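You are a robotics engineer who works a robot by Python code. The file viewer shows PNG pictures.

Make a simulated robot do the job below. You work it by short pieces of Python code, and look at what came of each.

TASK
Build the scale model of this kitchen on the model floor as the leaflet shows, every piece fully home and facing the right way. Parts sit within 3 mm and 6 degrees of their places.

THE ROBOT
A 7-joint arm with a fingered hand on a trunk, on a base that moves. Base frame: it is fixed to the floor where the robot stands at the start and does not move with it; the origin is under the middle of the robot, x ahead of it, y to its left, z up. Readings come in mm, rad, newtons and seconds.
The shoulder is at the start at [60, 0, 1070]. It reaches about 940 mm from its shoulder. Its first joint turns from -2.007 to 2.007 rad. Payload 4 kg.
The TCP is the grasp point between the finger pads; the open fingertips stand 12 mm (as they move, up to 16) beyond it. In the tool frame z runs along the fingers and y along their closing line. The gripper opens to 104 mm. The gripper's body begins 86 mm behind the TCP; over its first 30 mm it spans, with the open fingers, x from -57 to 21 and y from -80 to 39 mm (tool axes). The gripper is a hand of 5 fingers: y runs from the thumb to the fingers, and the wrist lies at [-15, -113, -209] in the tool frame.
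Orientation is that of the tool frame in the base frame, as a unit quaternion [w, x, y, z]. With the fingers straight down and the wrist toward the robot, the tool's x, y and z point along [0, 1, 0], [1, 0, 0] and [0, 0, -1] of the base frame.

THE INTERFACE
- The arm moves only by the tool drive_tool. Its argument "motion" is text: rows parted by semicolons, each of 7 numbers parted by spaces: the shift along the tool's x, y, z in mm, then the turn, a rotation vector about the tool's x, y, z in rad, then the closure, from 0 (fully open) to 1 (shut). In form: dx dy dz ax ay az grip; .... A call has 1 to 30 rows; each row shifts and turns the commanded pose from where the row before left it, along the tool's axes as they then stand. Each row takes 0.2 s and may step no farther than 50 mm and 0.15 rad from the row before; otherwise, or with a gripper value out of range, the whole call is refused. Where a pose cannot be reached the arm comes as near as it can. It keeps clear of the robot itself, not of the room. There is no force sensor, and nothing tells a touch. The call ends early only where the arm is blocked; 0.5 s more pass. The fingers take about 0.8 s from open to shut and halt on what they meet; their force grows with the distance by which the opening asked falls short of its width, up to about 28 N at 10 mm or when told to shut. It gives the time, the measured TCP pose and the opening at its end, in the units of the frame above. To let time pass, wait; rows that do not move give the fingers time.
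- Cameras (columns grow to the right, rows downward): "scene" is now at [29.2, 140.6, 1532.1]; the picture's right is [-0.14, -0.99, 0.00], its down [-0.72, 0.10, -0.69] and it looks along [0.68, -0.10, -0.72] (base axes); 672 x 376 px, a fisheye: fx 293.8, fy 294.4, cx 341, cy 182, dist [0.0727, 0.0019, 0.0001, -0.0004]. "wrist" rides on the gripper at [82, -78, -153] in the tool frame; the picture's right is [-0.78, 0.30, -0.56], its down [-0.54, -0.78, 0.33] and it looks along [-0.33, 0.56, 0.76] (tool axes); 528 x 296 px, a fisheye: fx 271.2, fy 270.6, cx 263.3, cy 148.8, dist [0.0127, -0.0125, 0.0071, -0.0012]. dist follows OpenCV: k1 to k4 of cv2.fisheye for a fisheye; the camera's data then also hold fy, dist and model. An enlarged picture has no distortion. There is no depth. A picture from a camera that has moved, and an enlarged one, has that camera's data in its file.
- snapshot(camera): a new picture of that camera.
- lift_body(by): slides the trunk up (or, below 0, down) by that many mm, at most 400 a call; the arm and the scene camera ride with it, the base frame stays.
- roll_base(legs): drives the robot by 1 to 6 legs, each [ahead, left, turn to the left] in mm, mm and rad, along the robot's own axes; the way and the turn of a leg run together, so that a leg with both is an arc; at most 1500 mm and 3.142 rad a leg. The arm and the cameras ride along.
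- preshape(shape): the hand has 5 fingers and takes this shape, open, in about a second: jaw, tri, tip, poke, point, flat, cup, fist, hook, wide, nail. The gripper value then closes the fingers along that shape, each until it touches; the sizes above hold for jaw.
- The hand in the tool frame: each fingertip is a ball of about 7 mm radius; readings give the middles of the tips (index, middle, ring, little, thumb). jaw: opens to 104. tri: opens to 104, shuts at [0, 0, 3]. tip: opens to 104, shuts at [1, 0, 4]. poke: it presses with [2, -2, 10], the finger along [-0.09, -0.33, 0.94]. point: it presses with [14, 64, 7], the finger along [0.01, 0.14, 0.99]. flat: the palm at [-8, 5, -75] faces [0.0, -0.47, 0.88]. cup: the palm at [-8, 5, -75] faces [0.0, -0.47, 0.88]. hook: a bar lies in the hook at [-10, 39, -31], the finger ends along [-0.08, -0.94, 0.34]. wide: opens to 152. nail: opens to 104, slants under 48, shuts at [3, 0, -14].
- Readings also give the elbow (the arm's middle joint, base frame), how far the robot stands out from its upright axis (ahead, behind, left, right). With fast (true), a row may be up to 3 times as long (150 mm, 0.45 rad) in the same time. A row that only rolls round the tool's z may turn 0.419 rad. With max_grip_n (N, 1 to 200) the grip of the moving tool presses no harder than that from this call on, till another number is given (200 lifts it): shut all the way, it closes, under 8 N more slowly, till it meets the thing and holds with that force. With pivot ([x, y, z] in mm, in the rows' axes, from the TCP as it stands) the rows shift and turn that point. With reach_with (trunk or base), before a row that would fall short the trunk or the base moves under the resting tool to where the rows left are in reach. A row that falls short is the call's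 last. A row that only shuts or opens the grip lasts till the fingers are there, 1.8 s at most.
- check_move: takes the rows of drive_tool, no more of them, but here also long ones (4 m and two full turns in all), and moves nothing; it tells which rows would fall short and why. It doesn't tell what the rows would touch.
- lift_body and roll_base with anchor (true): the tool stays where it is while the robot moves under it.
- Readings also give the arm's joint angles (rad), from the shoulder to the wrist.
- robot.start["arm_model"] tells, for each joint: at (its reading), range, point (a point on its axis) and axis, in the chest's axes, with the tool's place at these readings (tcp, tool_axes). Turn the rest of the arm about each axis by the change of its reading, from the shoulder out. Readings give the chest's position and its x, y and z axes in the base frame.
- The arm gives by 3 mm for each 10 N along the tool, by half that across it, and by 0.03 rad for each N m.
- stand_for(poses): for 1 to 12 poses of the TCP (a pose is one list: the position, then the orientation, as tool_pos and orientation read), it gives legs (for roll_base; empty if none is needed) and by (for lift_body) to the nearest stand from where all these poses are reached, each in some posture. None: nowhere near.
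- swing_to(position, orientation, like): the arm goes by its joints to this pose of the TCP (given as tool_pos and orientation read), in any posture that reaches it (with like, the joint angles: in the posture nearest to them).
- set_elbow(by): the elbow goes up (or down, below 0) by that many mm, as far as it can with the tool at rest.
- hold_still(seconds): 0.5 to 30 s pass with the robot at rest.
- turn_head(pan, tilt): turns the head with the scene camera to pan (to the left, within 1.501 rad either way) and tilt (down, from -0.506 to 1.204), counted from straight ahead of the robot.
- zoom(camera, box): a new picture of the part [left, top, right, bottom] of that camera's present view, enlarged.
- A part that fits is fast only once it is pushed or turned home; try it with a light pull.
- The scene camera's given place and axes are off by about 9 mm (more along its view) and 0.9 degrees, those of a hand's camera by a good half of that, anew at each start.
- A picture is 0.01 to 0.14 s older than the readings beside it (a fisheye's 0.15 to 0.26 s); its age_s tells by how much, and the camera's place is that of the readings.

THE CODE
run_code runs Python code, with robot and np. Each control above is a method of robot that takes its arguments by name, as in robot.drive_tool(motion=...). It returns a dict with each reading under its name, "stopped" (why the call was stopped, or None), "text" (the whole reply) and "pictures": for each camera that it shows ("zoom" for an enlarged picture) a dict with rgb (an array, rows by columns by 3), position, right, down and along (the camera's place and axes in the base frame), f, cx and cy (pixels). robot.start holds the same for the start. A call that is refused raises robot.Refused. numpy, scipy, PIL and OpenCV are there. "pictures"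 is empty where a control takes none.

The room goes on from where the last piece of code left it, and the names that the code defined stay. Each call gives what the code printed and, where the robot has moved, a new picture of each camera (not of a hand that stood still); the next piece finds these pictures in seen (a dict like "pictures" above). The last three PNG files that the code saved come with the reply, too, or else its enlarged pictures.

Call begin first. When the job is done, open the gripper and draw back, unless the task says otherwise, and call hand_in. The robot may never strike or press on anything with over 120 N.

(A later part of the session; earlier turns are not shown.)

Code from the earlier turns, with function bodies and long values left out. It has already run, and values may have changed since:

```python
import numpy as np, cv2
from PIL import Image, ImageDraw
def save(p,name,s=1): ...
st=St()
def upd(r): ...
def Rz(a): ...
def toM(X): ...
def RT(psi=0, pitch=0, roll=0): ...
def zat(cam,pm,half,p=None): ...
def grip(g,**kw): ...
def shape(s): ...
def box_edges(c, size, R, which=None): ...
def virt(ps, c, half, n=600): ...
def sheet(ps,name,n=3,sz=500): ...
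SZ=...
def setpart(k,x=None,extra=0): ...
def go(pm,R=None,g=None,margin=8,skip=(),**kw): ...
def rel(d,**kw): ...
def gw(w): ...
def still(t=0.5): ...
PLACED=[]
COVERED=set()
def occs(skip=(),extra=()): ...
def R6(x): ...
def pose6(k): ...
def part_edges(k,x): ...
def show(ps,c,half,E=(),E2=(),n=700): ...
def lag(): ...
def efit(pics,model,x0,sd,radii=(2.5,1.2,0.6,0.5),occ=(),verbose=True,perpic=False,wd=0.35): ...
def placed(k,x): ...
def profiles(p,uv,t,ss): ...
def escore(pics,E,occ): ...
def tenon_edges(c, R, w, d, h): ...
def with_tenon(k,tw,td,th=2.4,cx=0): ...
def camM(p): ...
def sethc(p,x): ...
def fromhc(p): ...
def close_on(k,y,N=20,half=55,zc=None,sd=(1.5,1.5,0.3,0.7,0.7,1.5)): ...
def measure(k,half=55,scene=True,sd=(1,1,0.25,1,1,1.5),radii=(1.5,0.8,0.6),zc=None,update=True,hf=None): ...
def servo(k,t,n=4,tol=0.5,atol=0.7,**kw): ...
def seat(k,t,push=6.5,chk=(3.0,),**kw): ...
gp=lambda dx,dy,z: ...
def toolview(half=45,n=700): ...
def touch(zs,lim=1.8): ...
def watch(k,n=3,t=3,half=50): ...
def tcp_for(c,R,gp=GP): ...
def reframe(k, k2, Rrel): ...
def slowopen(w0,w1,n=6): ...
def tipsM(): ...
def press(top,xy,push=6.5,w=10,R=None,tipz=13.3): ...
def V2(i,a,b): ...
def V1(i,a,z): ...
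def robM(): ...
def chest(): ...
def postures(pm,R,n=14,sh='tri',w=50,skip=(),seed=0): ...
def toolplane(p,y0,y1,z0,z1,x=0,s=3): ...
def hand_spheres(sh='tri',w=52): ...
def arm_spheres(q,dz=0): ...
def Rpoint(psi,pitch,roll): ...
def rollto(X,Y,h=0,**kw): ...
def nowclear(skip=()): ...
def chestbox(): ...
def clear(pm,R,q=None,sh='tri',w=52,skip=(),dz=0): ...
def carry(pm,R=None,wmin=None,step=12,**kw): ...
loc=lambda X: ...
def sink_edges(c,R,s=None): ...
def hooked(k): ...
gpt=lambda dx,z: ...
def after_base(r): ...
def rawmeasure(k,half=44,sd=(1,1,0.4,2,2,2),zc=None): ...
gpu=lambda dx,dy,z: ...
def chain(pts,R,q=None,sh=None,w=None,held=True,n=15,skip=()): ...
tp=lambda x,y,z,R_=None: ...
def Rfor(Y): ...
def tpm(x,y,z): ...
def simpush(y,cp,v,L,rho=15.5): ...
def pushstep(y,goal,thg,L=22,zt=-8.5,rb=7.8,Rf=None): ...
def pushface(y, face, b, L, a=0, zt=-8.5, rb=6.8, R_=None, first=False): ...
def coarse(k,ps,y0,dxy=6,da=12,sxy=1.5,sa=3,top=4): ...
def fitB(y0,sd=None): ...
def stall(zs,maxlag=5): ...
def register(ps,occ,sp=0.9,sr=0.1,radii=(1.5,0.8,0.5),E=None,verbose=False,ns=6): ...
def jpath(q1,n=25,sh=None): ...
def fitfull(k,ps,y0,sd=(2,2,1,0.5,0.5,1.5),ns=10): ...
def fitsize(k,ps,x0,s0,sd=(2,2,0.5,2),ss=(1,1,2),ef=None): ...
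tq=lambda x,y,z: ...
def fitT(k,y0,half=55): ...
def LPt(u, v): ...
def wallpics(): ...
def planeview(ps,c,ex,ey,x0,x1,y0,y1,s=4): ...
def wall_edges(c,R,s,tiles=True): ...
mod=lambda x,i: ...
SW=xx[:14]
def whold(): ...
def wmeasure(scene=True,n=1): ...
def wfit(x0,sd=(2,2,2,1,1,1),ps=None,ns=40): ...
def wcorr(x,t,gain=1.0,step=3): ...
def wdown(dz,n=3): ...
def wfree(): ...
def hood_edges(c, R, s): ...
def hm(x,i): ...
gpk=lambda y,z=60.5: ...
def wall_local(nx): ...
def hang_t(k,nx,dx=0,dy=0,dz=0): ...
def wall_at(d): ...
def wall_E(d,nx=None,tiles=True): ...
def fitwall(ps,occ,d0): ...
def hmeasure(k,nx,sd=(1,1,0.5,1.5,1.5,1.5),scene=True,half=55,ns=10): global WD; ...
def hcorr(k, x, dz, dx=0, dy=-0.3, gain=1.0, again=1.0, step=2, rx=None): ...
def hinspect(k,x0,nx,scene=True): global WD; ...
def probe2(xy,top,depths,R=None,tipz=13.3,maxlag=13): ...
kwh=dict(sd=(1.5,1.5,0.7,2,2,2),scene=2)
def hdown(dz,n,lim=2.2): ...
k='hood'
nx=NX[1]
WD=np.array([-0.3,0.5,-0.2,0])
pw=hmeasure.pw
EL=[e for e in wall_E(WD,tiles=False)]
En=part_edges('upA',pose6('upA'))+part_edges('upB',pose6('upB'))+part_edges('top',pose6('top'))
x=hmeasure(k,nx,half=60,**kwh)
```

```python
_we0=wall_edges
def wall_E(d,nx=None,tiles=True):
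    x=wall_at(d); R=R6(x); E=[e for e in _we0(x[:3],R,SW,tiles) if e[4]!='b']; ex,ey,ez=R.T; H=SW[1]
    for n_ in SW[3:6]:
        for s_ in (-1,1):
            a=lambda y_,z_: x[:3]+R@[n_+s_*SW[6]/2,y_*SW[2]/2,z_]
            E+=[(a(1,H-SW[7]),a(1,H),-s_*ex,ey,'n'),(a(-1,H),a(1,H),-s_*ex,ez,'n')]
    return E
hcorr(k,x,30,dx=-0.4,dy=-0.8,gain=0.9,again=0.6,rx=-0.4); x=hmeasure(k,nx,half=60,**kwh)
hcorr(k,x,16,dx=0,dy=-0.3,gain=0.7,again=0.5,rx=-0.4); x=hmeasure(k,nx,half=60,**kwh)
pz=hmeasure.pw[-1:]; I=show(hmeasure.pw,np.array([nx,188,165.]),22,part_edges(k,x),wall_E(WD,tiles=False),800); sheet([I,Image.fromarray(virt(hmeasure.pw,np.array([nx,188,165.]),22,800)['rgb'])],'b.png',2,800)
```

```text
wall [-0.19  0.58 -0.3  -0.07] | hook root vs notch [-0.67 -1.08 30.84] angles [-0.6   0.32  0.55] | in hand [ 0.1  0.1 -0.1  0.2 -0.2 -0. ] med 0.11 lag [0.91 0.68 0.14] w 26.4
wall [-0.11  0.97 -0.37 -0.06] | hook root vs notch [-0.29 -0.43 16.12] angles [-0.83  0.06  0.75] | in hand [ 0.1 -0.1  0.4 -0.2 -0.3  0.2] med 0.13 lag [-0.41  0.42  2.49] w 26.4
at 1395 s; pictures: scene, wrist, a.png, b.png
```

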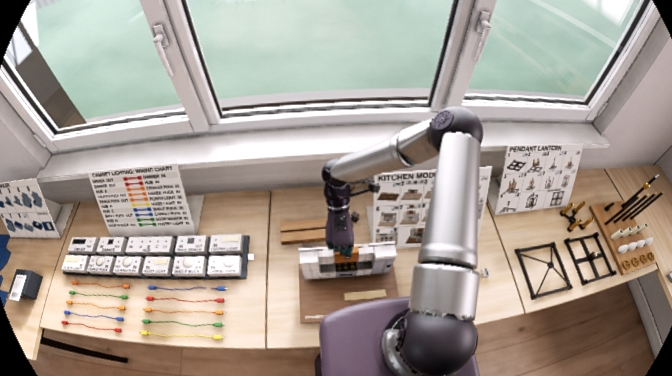

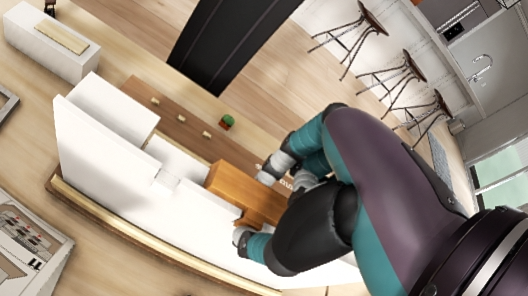

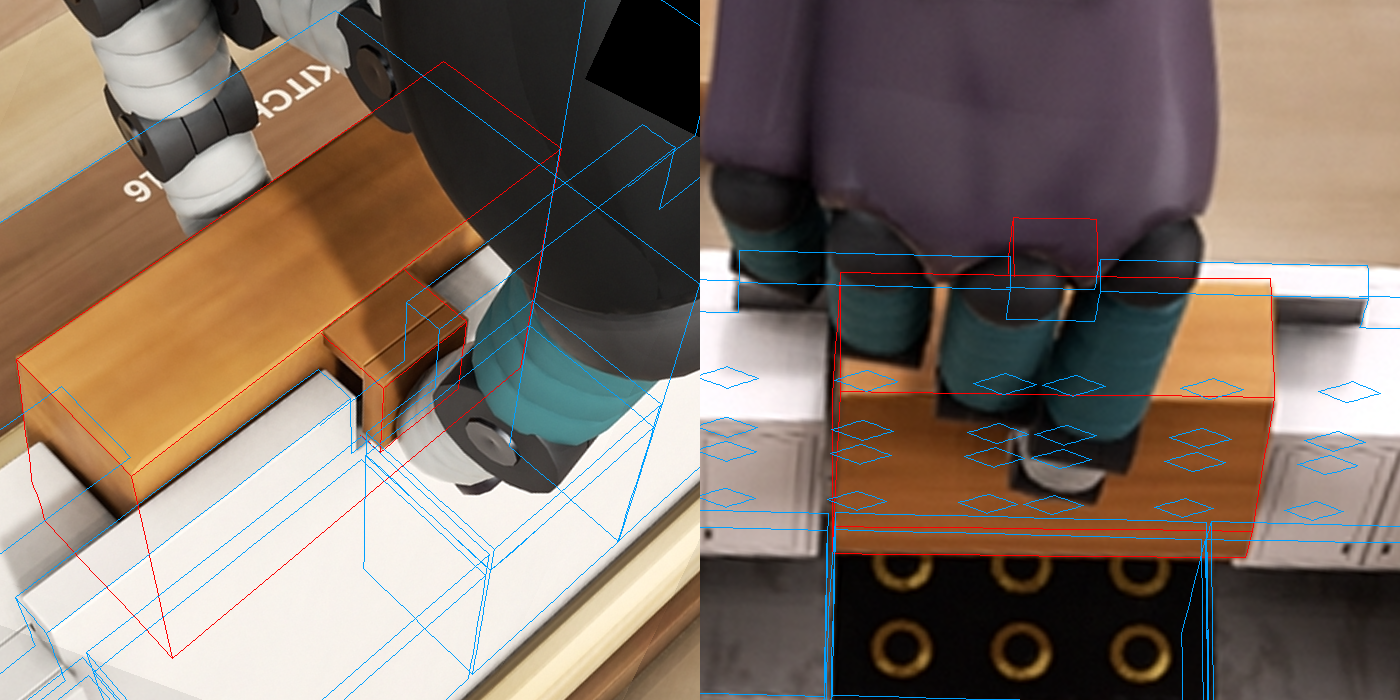

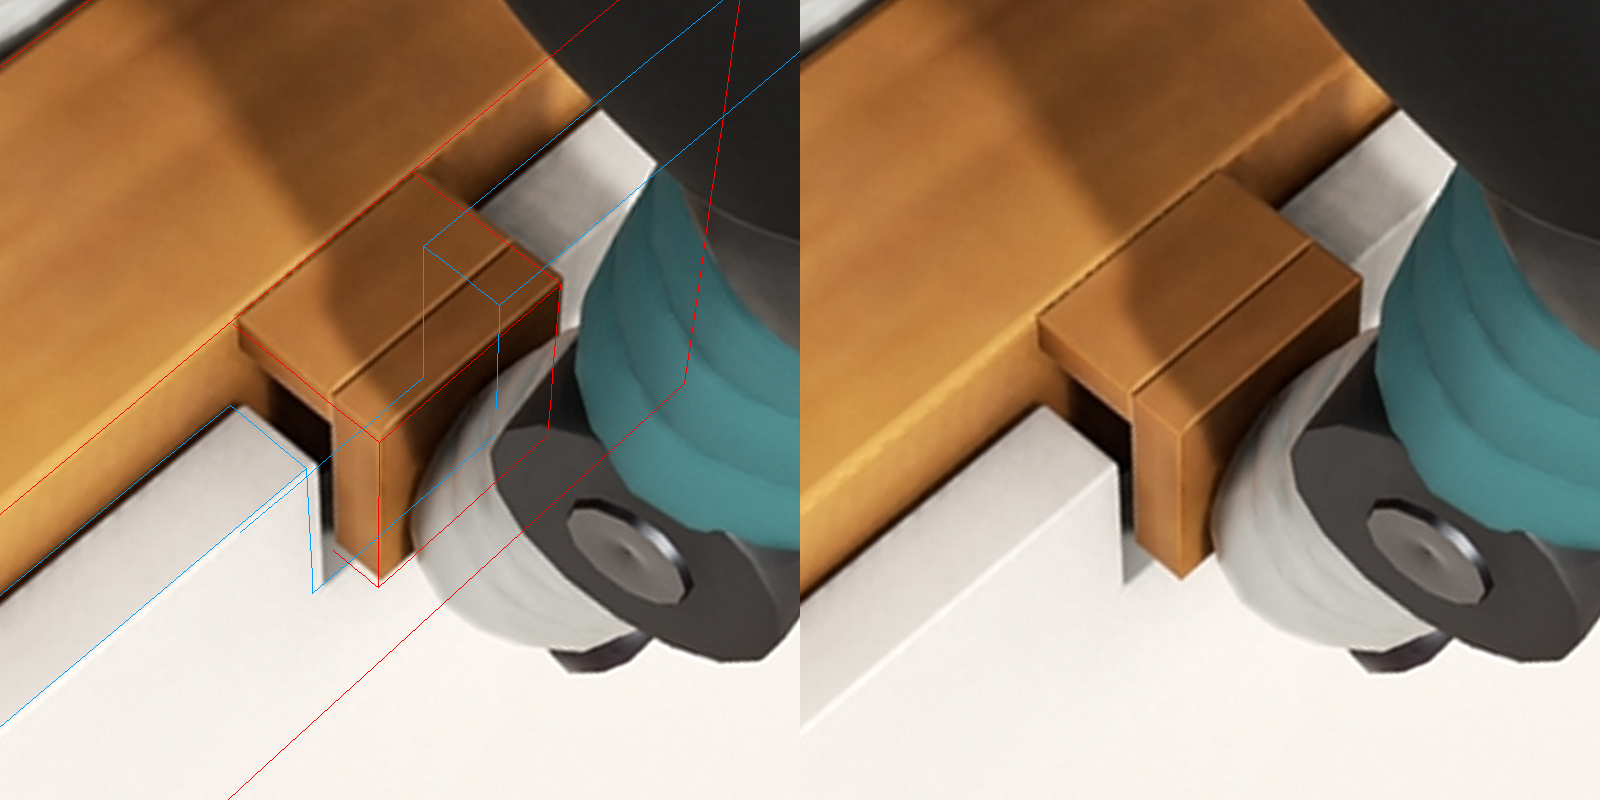

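```python
hdown(9,5,lim=1.8); x=hmeasure(k,nx,half=60,**kwh)
```

```text
down -2.4 lag [-0.3  0.6  1.9] | down -5.6 lag [-1.3  0.7  0.5] | down -6.9 lag [-0.8  1.3  1. ] | down -8.4 lag [-1.5  2.5  1.3] | down -9.2 lag [-0.4  0.9  2.3] | 
wall [-0.25  0.67 -0.31 -0.05] | hook root vs notch [-0.1  -0.67  7.52] angles [-0.28  0.39  0.51] | in hand [-0.5  0.2 -0.3  0.5  0.3 -0.2] med 0.17 lag [-0.26  1.    2.09] w 26.4
at 1399 s; pictures: scene, wrist, a.png
```

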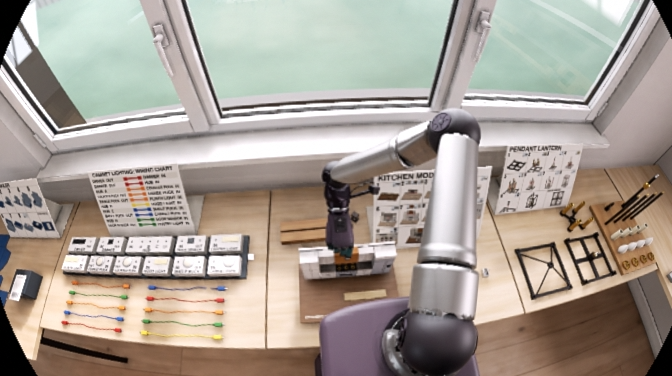

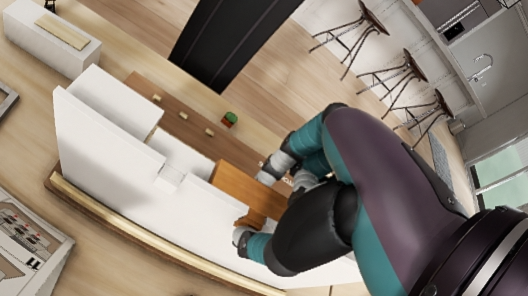

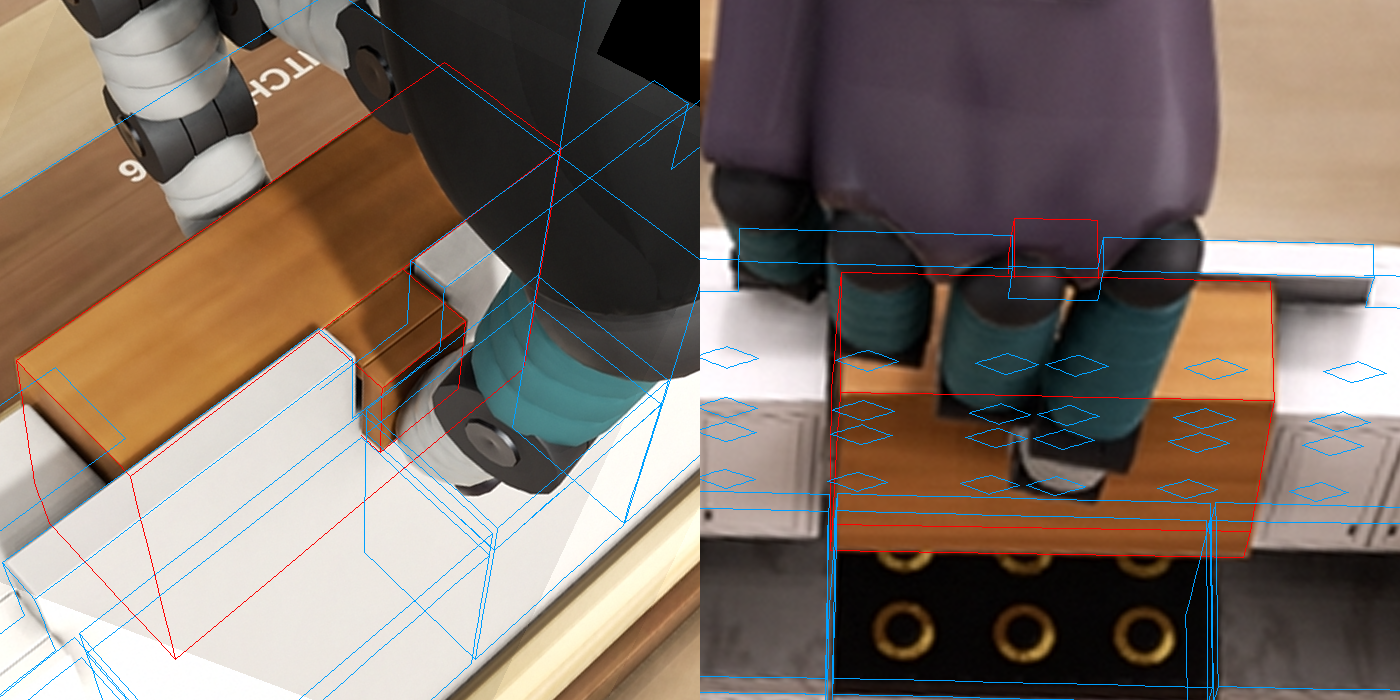

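```python
hdown(12,8,lim=2.6); rel([0,0,1.5],quiet=True,chk=False,step=1); still(); x=hmeasure(k,nx,half=60,sd=(1.5,1.5,1.5,2,2,2),scene=2)
if hmeasure.e[2]>2.5: raise RuntimeError('not down')
slowopen(22,50,n=8); xH=x.copy(); st.hold=None; setpart(k,np.r_[159.7,167.6,104.3,0,SZ[k]])
rel([0,0,45],step=8,quiet=True,chk=False)
Rp=RT(90,0,0); go([nx,160,225],Rp); grip(gw(8),max_grip_n=28); still()
probe2([275,165],155,[-1,1,3,5],Rp,maxlag=8)
probe2([219.5,170.5],155,[-2,-0.5,1,2.5,4,5.5],Rp,maxlag=8.5)
probe2([nx,170.5],155,[-2,-0.5,1,2.5,4,5.5,7],Rp,maxlag=8.5)
probe2([99,170.5],155,[-2,-0.5,1,2.5],Rp,maxlag=8.5)
probe2([50,165],155,[-1,1,3],Rp,maxlag=8)
go([150,150,215],Rp,quiet=True); grip(gw(70)); still(); xH=hinspect(k,xH,nx)
```

```text
down -2.2 lag [0.3 1.7 1.4] | down -5.1 lag [-0.8  0.6 -0. ] | down -4.3 lag [-2.   1.7  2.3] | down -5.7 lag [-1.   1.4  2.4] | down -7.6 lag [-0.7 -0.8  2. ] | down -8.1 lag [-0.8 -0.8  3. ] | down -8.3 lag [-0.4  1.1  4.3] | down -9.7 lag [0.5 1.  4.4] | 
wall [-0.13  0.5  -0.36 -0.05] | hook root vs notch [-0.48 -1.13  0.2 ] angles [ 1.14 -0.12  0.01] | in hand [ 0.3  1.   0.9  1.4 -0.5 -0.5] med 0.12 lag [0.64 0.87 3.09] w 26.5
at [159.5 161.3 227.1] err [-0.6  1.3  2.1] rot [-0.2 -0.1 -0. ] w 48.3 q [ 0.78  1.    0.79  2.18 -0.05  0.29 -1.73]
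free lag [-0.85  1.53  1.53] (tcp top, lag, tip top) [[156.7, 0.7, 156.7], [154.8, 0.8, 154.8], [154.6, 2.6, 154.6], [154.7, 4.7, 155.2]]
free lag [-0.59  0.21  2.23] (tcp top, lag, tip top) [[158.5, 1.5, 158.8], [158.7, 3.2, 159.0], [156.8, 2.8, 157.1], [156.7, 4.2, 157.0], [156.7, 5.7, 157.0], [156.5, 7.0, 156.8]]
free lag [-0.27  1.47  2.03] (tcp top, lag, tip top) [[157.6, 0.6, 158.2], [158.2, 2.7, 158.8], [157.7, 3.7, 158.3], [157.4, 4.9, 158.6], [155.4, 4.4, 157.5], [155.5, 6.0, 157.6], [156.4, 8.4, 158.5]]
free lag [-0.67  1.9   1.23] (tcp top, lag, tip top) [[158.1, 1.1, 158.9], [157.9, 2.4, 158.7], [157.2, 3.2, 158.0], [157.1, 4.6, 157.9]]
free lag [-1.75  0.42  1.33] (tcp top, lag, tip top) [[158.2, 2.2, 159.0], [156.2, 2.2, 157.0], [156.0, 4.0, 156.8]]
fit hood [159.27 167.44 104.98   1.33   0.21   0.12] n 490 med 0.08 score 2.91
wall [-0.69  0.42 -0.29 -0.03] hook root [159.44 181.03 157.31] vs notch [ 0.14 -1.48  1.  ]
at 1453 s; pictures: scene, wrist, a.png
```

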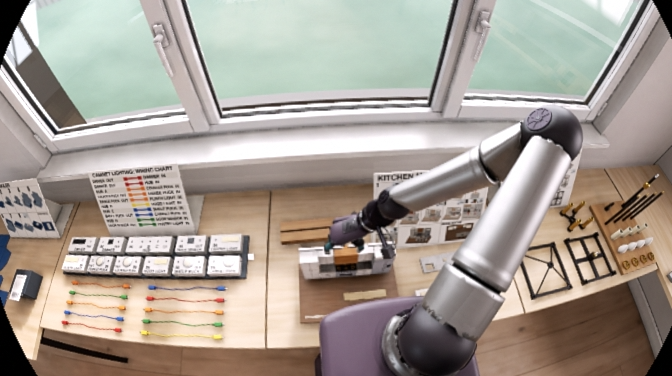

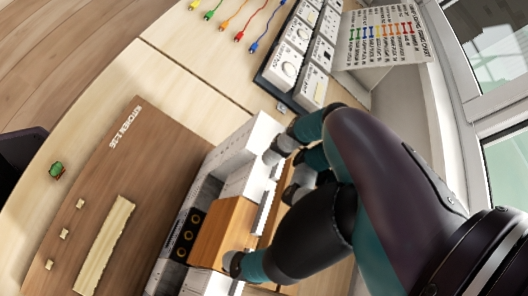

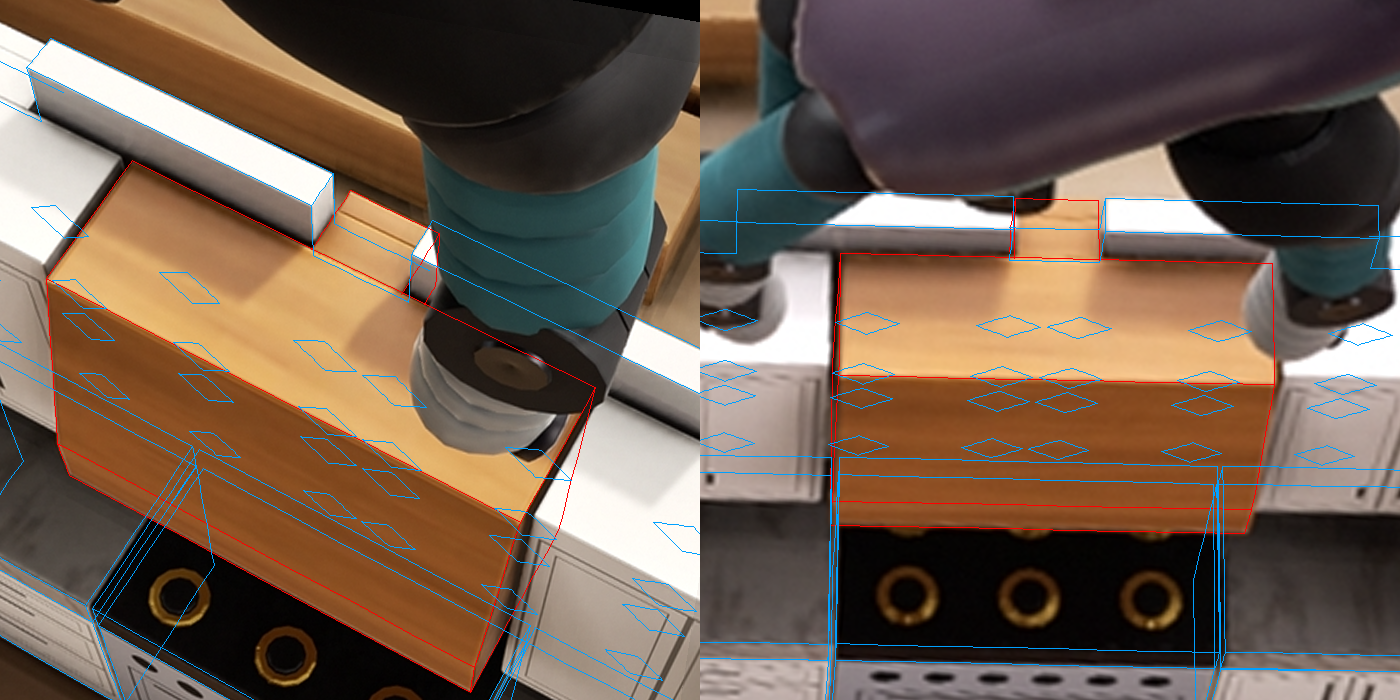

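```python
setpart('hood',np.r_[159.5,167.6,104.5,0,SZ['hood']]); COVERED.add('hood')
go([200,200,300],RT(45),quiet=True); go([250,260,330],RT(0),quiet=True); print(np.array(st.r['joint angles']))
rollto(340,-520,0.3); after_base(robot.lift_body(by=-300,anchor=True)); print(np.array(st.r['joint angles']))
Rl=RT(0,28,-15); go([500,170,215],Rl); still()
f=robot.snapshot(camera='wrist')['pictures']['wrist']; save(f,'w.png',2)
```

```text
[ 0.7   0.47  0.74  2.31  0.92 -0.31 -1.09]
base [ 334.76 -526.1     0.68] chest [ 336.82 -521.78  524.63] tcp [327.69 -67.15 332.03] w 70.8
base [ 334.78 -526.42    0.68] chest [ 335.14 -522.69  493.73] tcp [327.22 -68.17 331.53] w 70.8
[ 0.58  0.3   0.59  2.3   1.17 -0.15 -1.26]
at [497.8 169.2 215.9] err [-2.2 -0.8  0.9] rot [-0.1 -0.   0.3] w 70.9 q [ 0.82  1.24  0.72  1.65  0.05 -0.72 -1.02]
at 1465 s; pictures: scene, wrist, w.png
```

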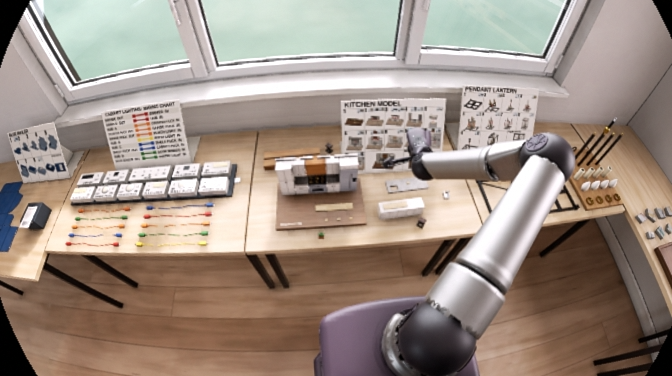

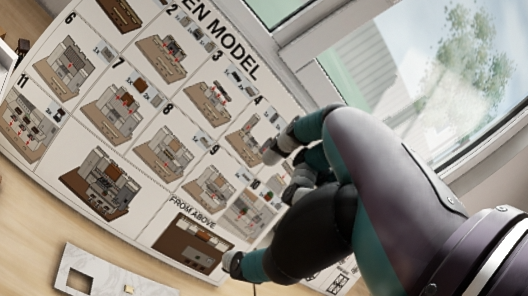

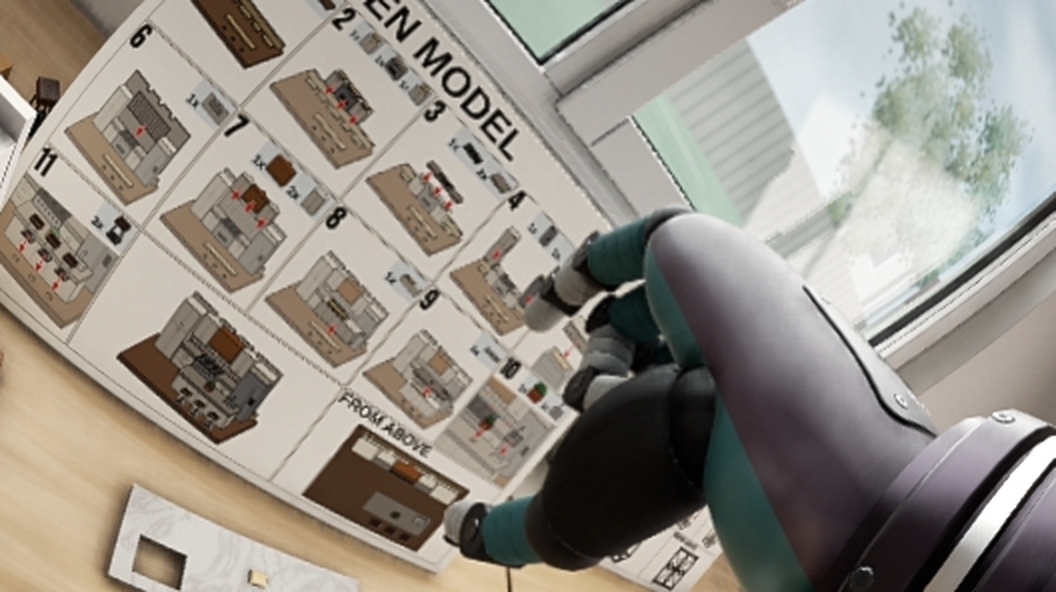

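```python
Lc=np.array([266,389,248.])+2.5*np.array([0,-0.862,0.507])*0; Lx=np.array([1.,0,0]); Ly=np.array([0,0.507,0.862])
def lview(u0,u1,v0,v1,s=8,half=36):
    f=robot.snapshot(camera='wrist')['pictures']['wrist']; ps=[]
    for uu in (u0+(u1-u0)*0.27,u0+(u1-u0)*0.73):
        for vv in (v0+(v1-v0)*0.27,v0+(v1-v0)*0.73): ps.append(zat('wrist',LPt(uu,vv),half,f))
    return planeview(ps,Lc,Lx,Ly,u0,u1,-v1,-v0,s)
I8=lview(170,255,115,210,8); If=lview(85,255,205,300,8,half=50)
go([600,175,205],Rl); still()
I9=lview(250,338,115,210,8); I10=lview(335,423,115,210,8); Ia=lview(255,423,205,300,9,half=50)
W=Image.new('RGB',(2100,760)); W.paste(I8,(0,0)); W.paste(I9,(685,0)); W.paste(I10,(1392,0)); W.save('a.png'); Ia.save('b.png'); If.save('c.png')
```

```text
at [599.1 174.1 205.4] err [-0.9 -0.9  0.4] rot [-0.4  0.1  0.1] w 70.9 q [ 0.97  1.31  0.73  1.48 -0.17 -0.5  -0.94]
at 1466 s; pictures: scene, wrist, b.png, c.png
```

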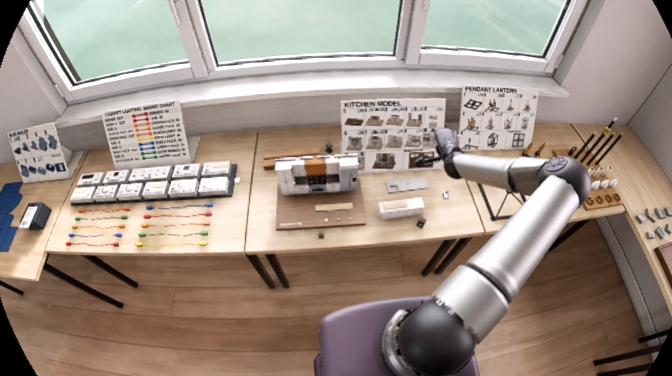

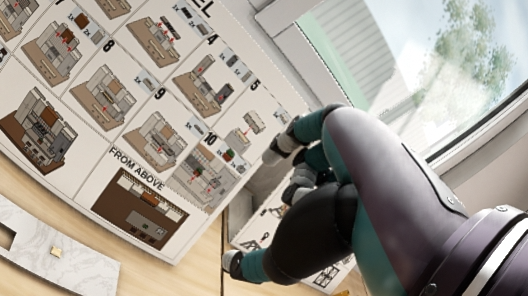

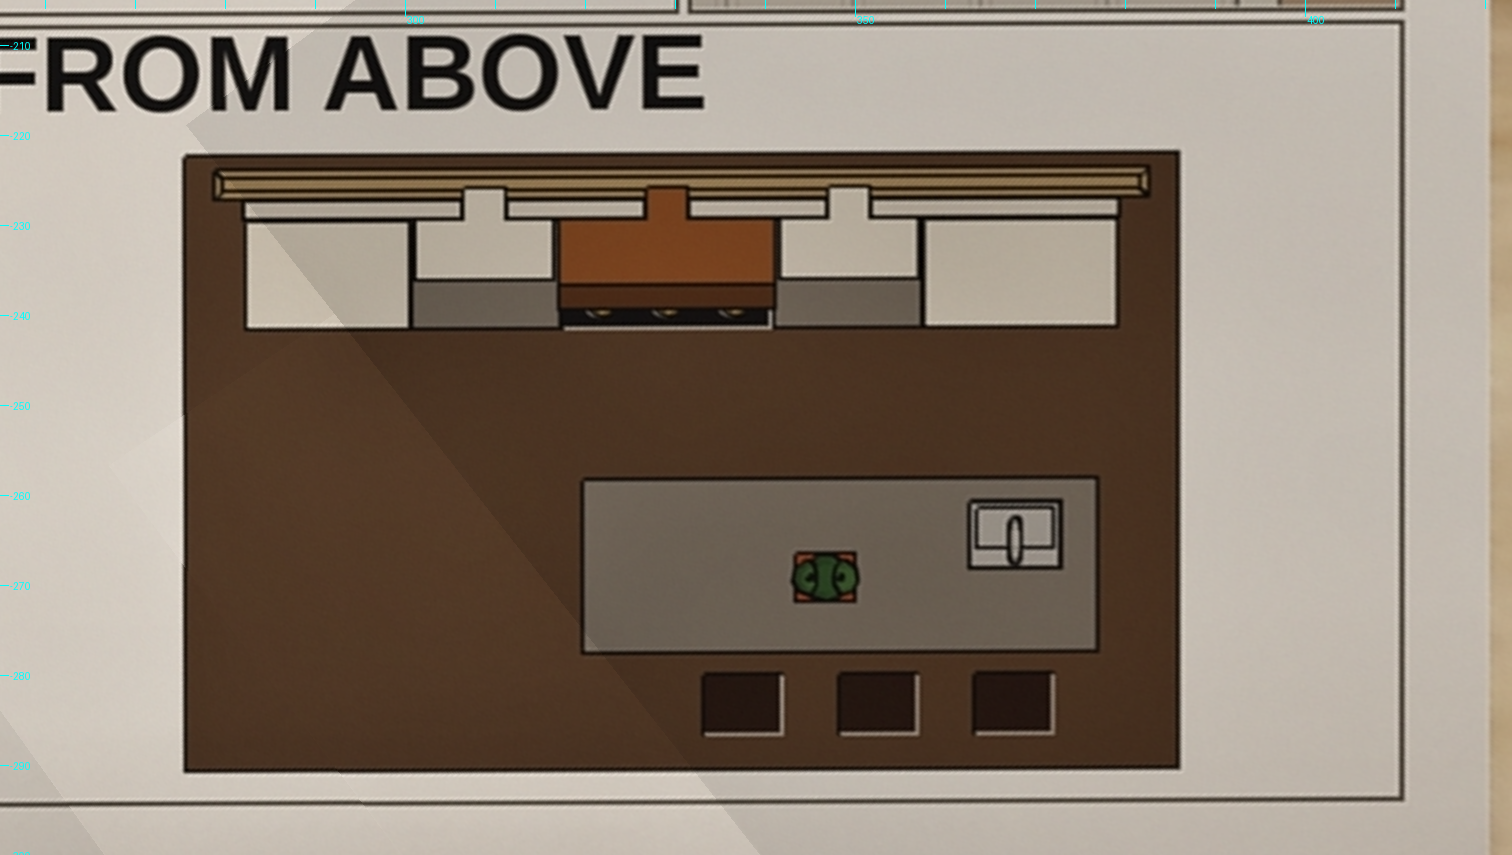

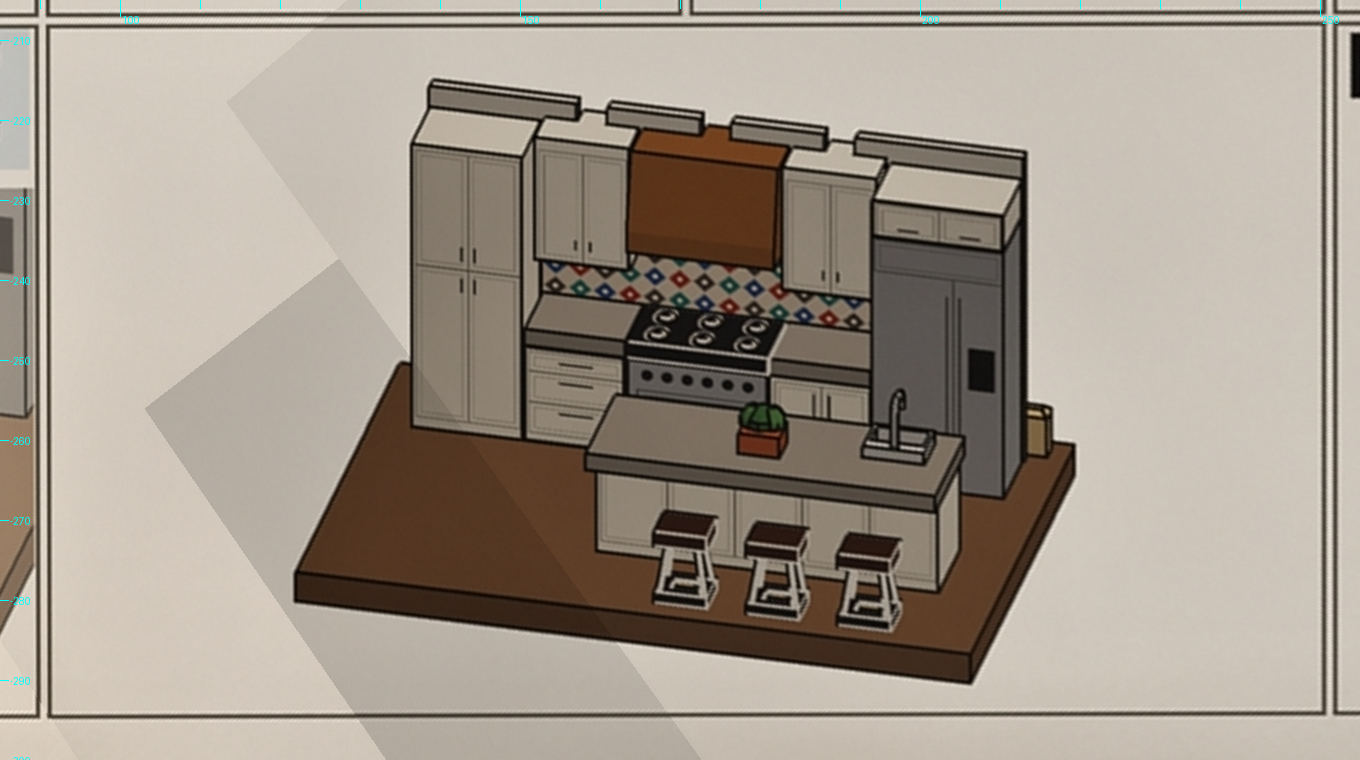

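View /tmp/none.png

```text
The path /tmp/none.png does not exist. Please provide a valid path.
```

```python
W.resize((1890,684),Image.LANCZOS).save('d.png')
```

```text
at 1466 s; pictures: d.png
```

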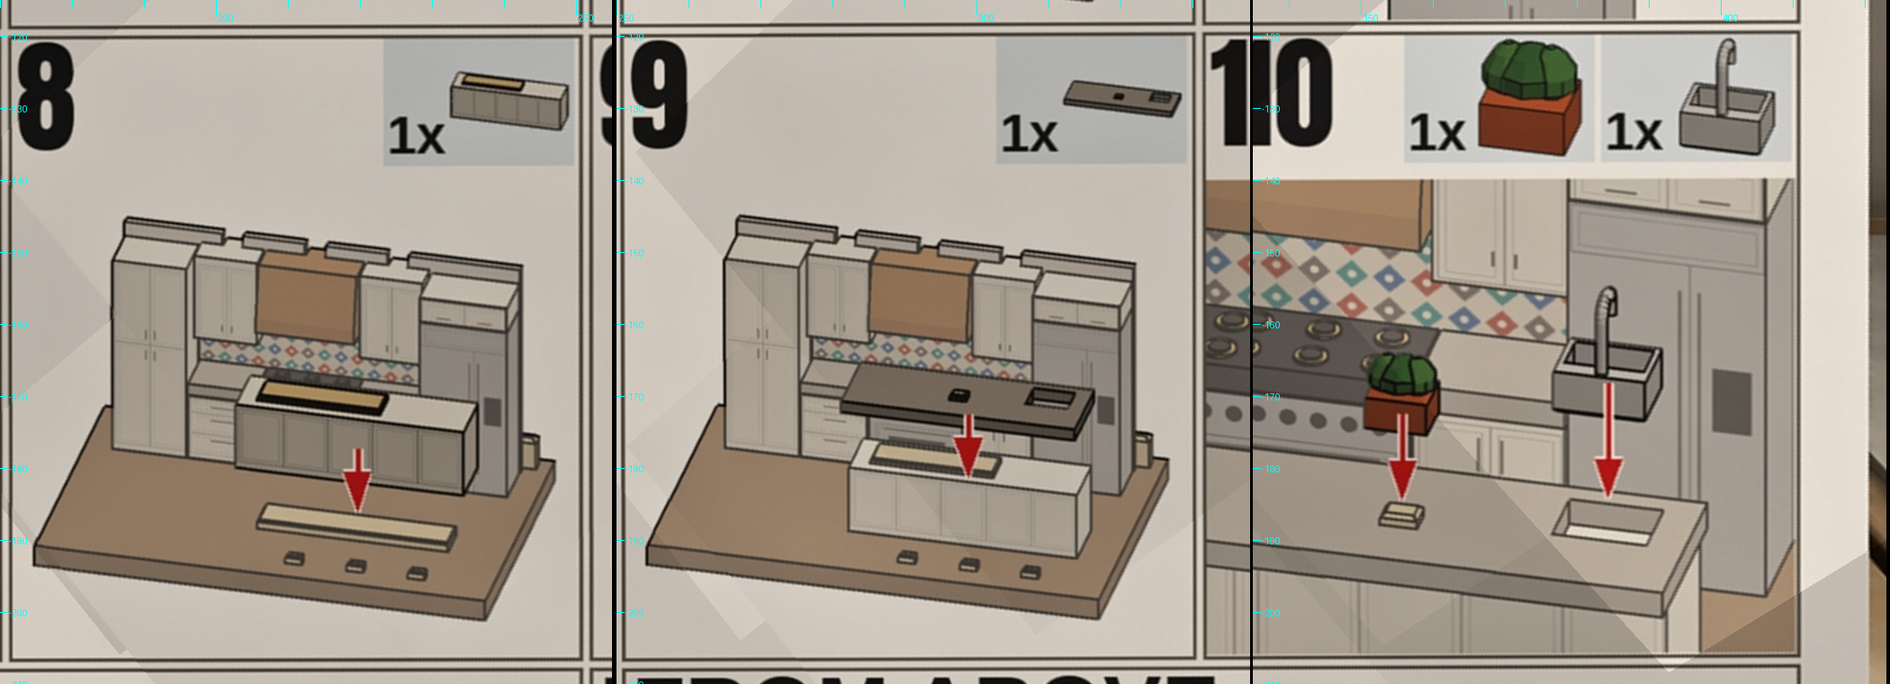

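```python
go([480,80,520],RT(0,0,0),quiet=True); after_base(robot.lift_body(by=-300)); rollto(340,-615,0.5); print(np.array(st.r['joint angles']),toM(st.r['elbow']))
upd(robot.set_elbow(by=120)); print(np.array(st.r['joint angles']),toM(st.r['elbow']),lag())
shape('tri'); grip(gw(62)); IV=[]
for p,R_ in (([470,60,150],RT(0,0,0)),([620,110,150],RT(10,0,-5)),([560,150,130],RT(-20,0,0))):
    go(p,R_); still(); IV.append(wallpics()[0])
sheet([Image.fromarray(virt(v,np.array([510,100,0.]),140,640)['rgb']) for v in IV],'a.png',3,640)
```

```text
base [ 334.78 -526.42    0.68] chest [ 335.55 -522.28  190.43] tcp [478.98  80.95 221.83] w 70.9
base [ 342.66 -617.04    0.62] chest [ 342.06 -611.41  191.83] tcp [484.51  -6.37 222.13] w 70.9
[ 0.44  0.35  0.1   1.47  0.26  0.72 -0.48] [ 389.94 -442.94  519.73]
[ 0.44  0.35  0.1   1.48  0.26  0.72 -0.48] [ 390.79 -443.26  517.63] [-0.68 -2.2   1.8 ]
at [469.8  56.2 151. ] err [-0.2 -3.8  1. ] rot [-0.  -0.2 -0.1] w 62.2 q [ 0.35  0.57  0.09  1.36  0.21  0.59 -0.41]
at [620.7 106.6 148.7] err [ 0.7 -3.4 -1.3] rot [-0.1 -0.1 -0.1] w 62.2 q [ 0.59  0.91  0.19  0.81  0.23  0.88 -0.8 ]
at [558.9 147.4 132. ] err [-1.1 -2.6  2. ] rot [ 0.   0.2 -0.2] w 62.2 q [ 0.27  0.9  -0.14  0.86  0.13  0.74 -0.02]
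at 1484 s; pictures: scene, wrist, a.png
```

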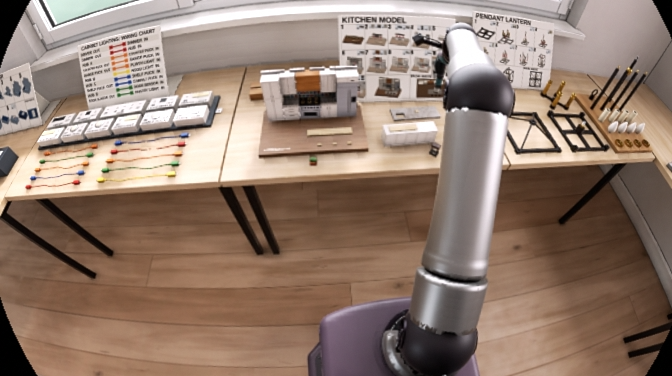

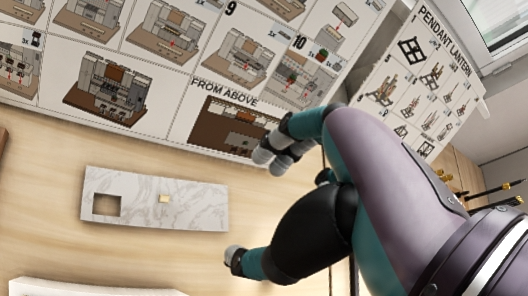

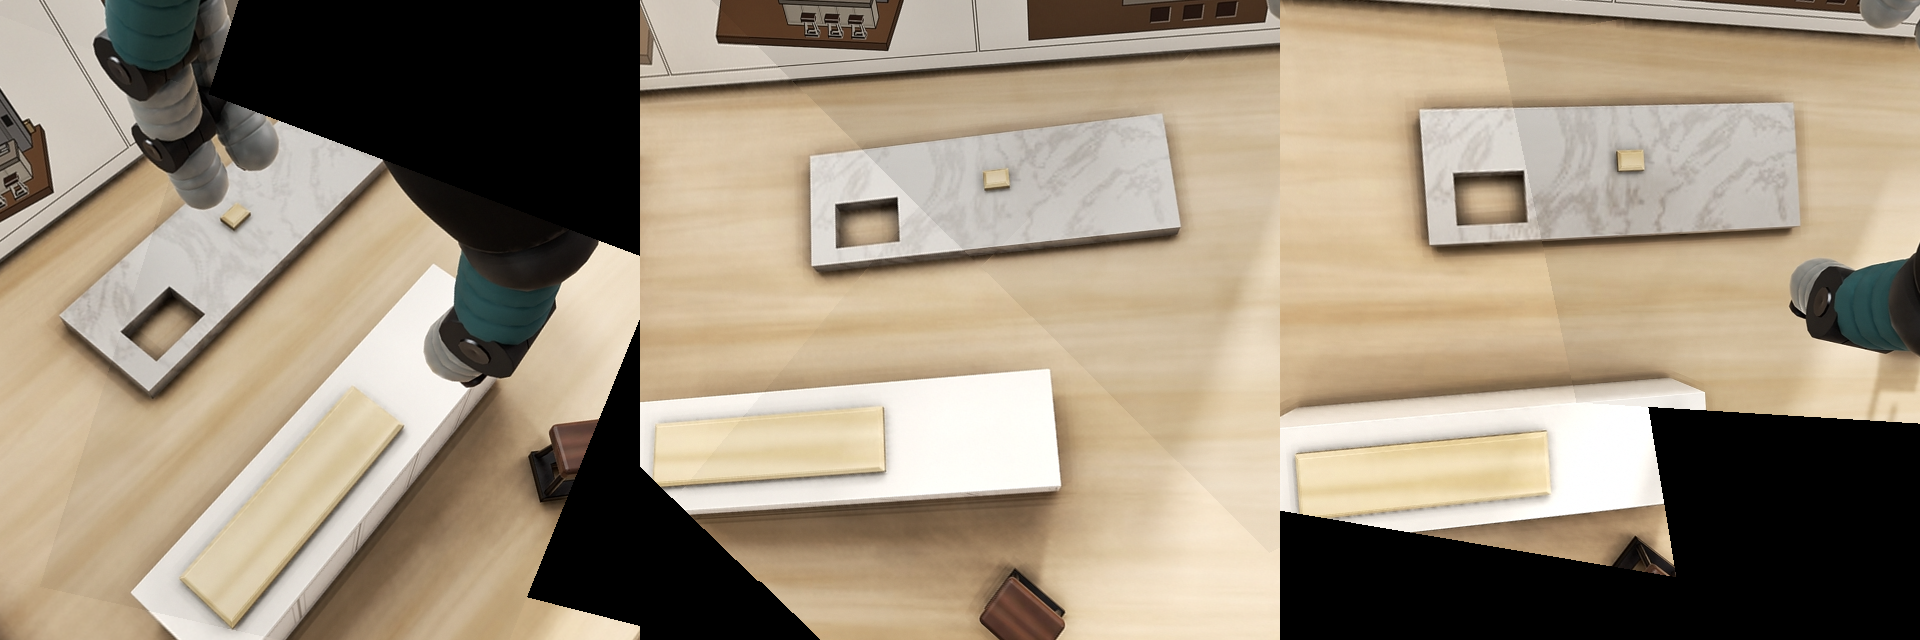

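```python
def isl_edges(c,R,s): # w,d,h,tw,td,tx,ty
    return box_edges(c,s[:3],R)+tenon_edges(c+R@[s[5],s[6],s[2]],R,s[3],s[4],2.4)
def itop_edges(c,R,s): # in the table orientation: w,d,h, hole x,y,w,d, peg x,y,w,d
    E=box_edges(c,s[:3],R); ex,ey,ez=R.T
    for e in box_edges(c+R@[s[3],s[4],0],(s[5],s[6],s[2]),R,['t']): E.append((e[0],e[1],e[2],-e[3],'h'))
    return E+tenon_edges(c+R@[s[7],s[8],s[2]],R,s[9],s[10],2.4)
allv=[p for v in IV for p in v]; vid=[i for i,v in enumerate(IV) for p in v]
def jointfit(ef,s0,ss,p0,k):
    n=len(s0); mod=lambda x,i: ef(x[n:n+3]+x[n+4+3*vid[i]:n+7+3*vid[i]],Rz(x[n+3]),x[:n]); x=np.r_[s0,p0,np.zeros(3*len(IV))]
    x=efit(allv,mod,x,np.r_[ss,[2,2,0.5,1],[1.5,1.5,0.7]*len(IV)],radii=(3,2,1,0.6,0.5),perpic=True,occ=occs(skip=(k,)))
    ims=[show(v,x[n:n+3]+[0,0,SZ[k][2]],95,mod(x,5*i),n=640) for i,v in enumerate(IV)]; return x[:n],x[n:n+4],ims
SI,pi_,im1=jointfit(isl_edges,np.array([167,43,52,90,24,-25,0.]),[0.5,0.5,0.5,2,2,2,2],[464.7,45.8,-18,3.4],'island')
ST,pt_,im2=jointfit(itop_edges,np.array([171.2,58,8.7,-58,-10.4,31,23,5,4,12,9.]),[0.5,0.5,0.3,2,2,2,2,2,2,1,1],[520.6,167.1,-18,3.84],'itop')
sheet(im1+im2,'a.png',3,640)
```

```text
fit [167.53  42.88  51.82  89.69  22.8  -25.41   0.78 465.06  45.2  -17.81   3.45   0.22   0.07   0.96   0.55  -0.75   0.    -0.58   0.34  -0.6 ] n 913 med 0.10
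fit [171.48  57.95   8.19 -58.19  -9.93  30.71  22.79   4.93   5.04  12.43   7.86 520.91 166.85 -17.92   3.9    0.03   0.39   0.33   0.61  -0.92  -0.33  -0.47
   0.39   0.14] n 955 med 0.05
at 1484 s; pictures: a.png
```

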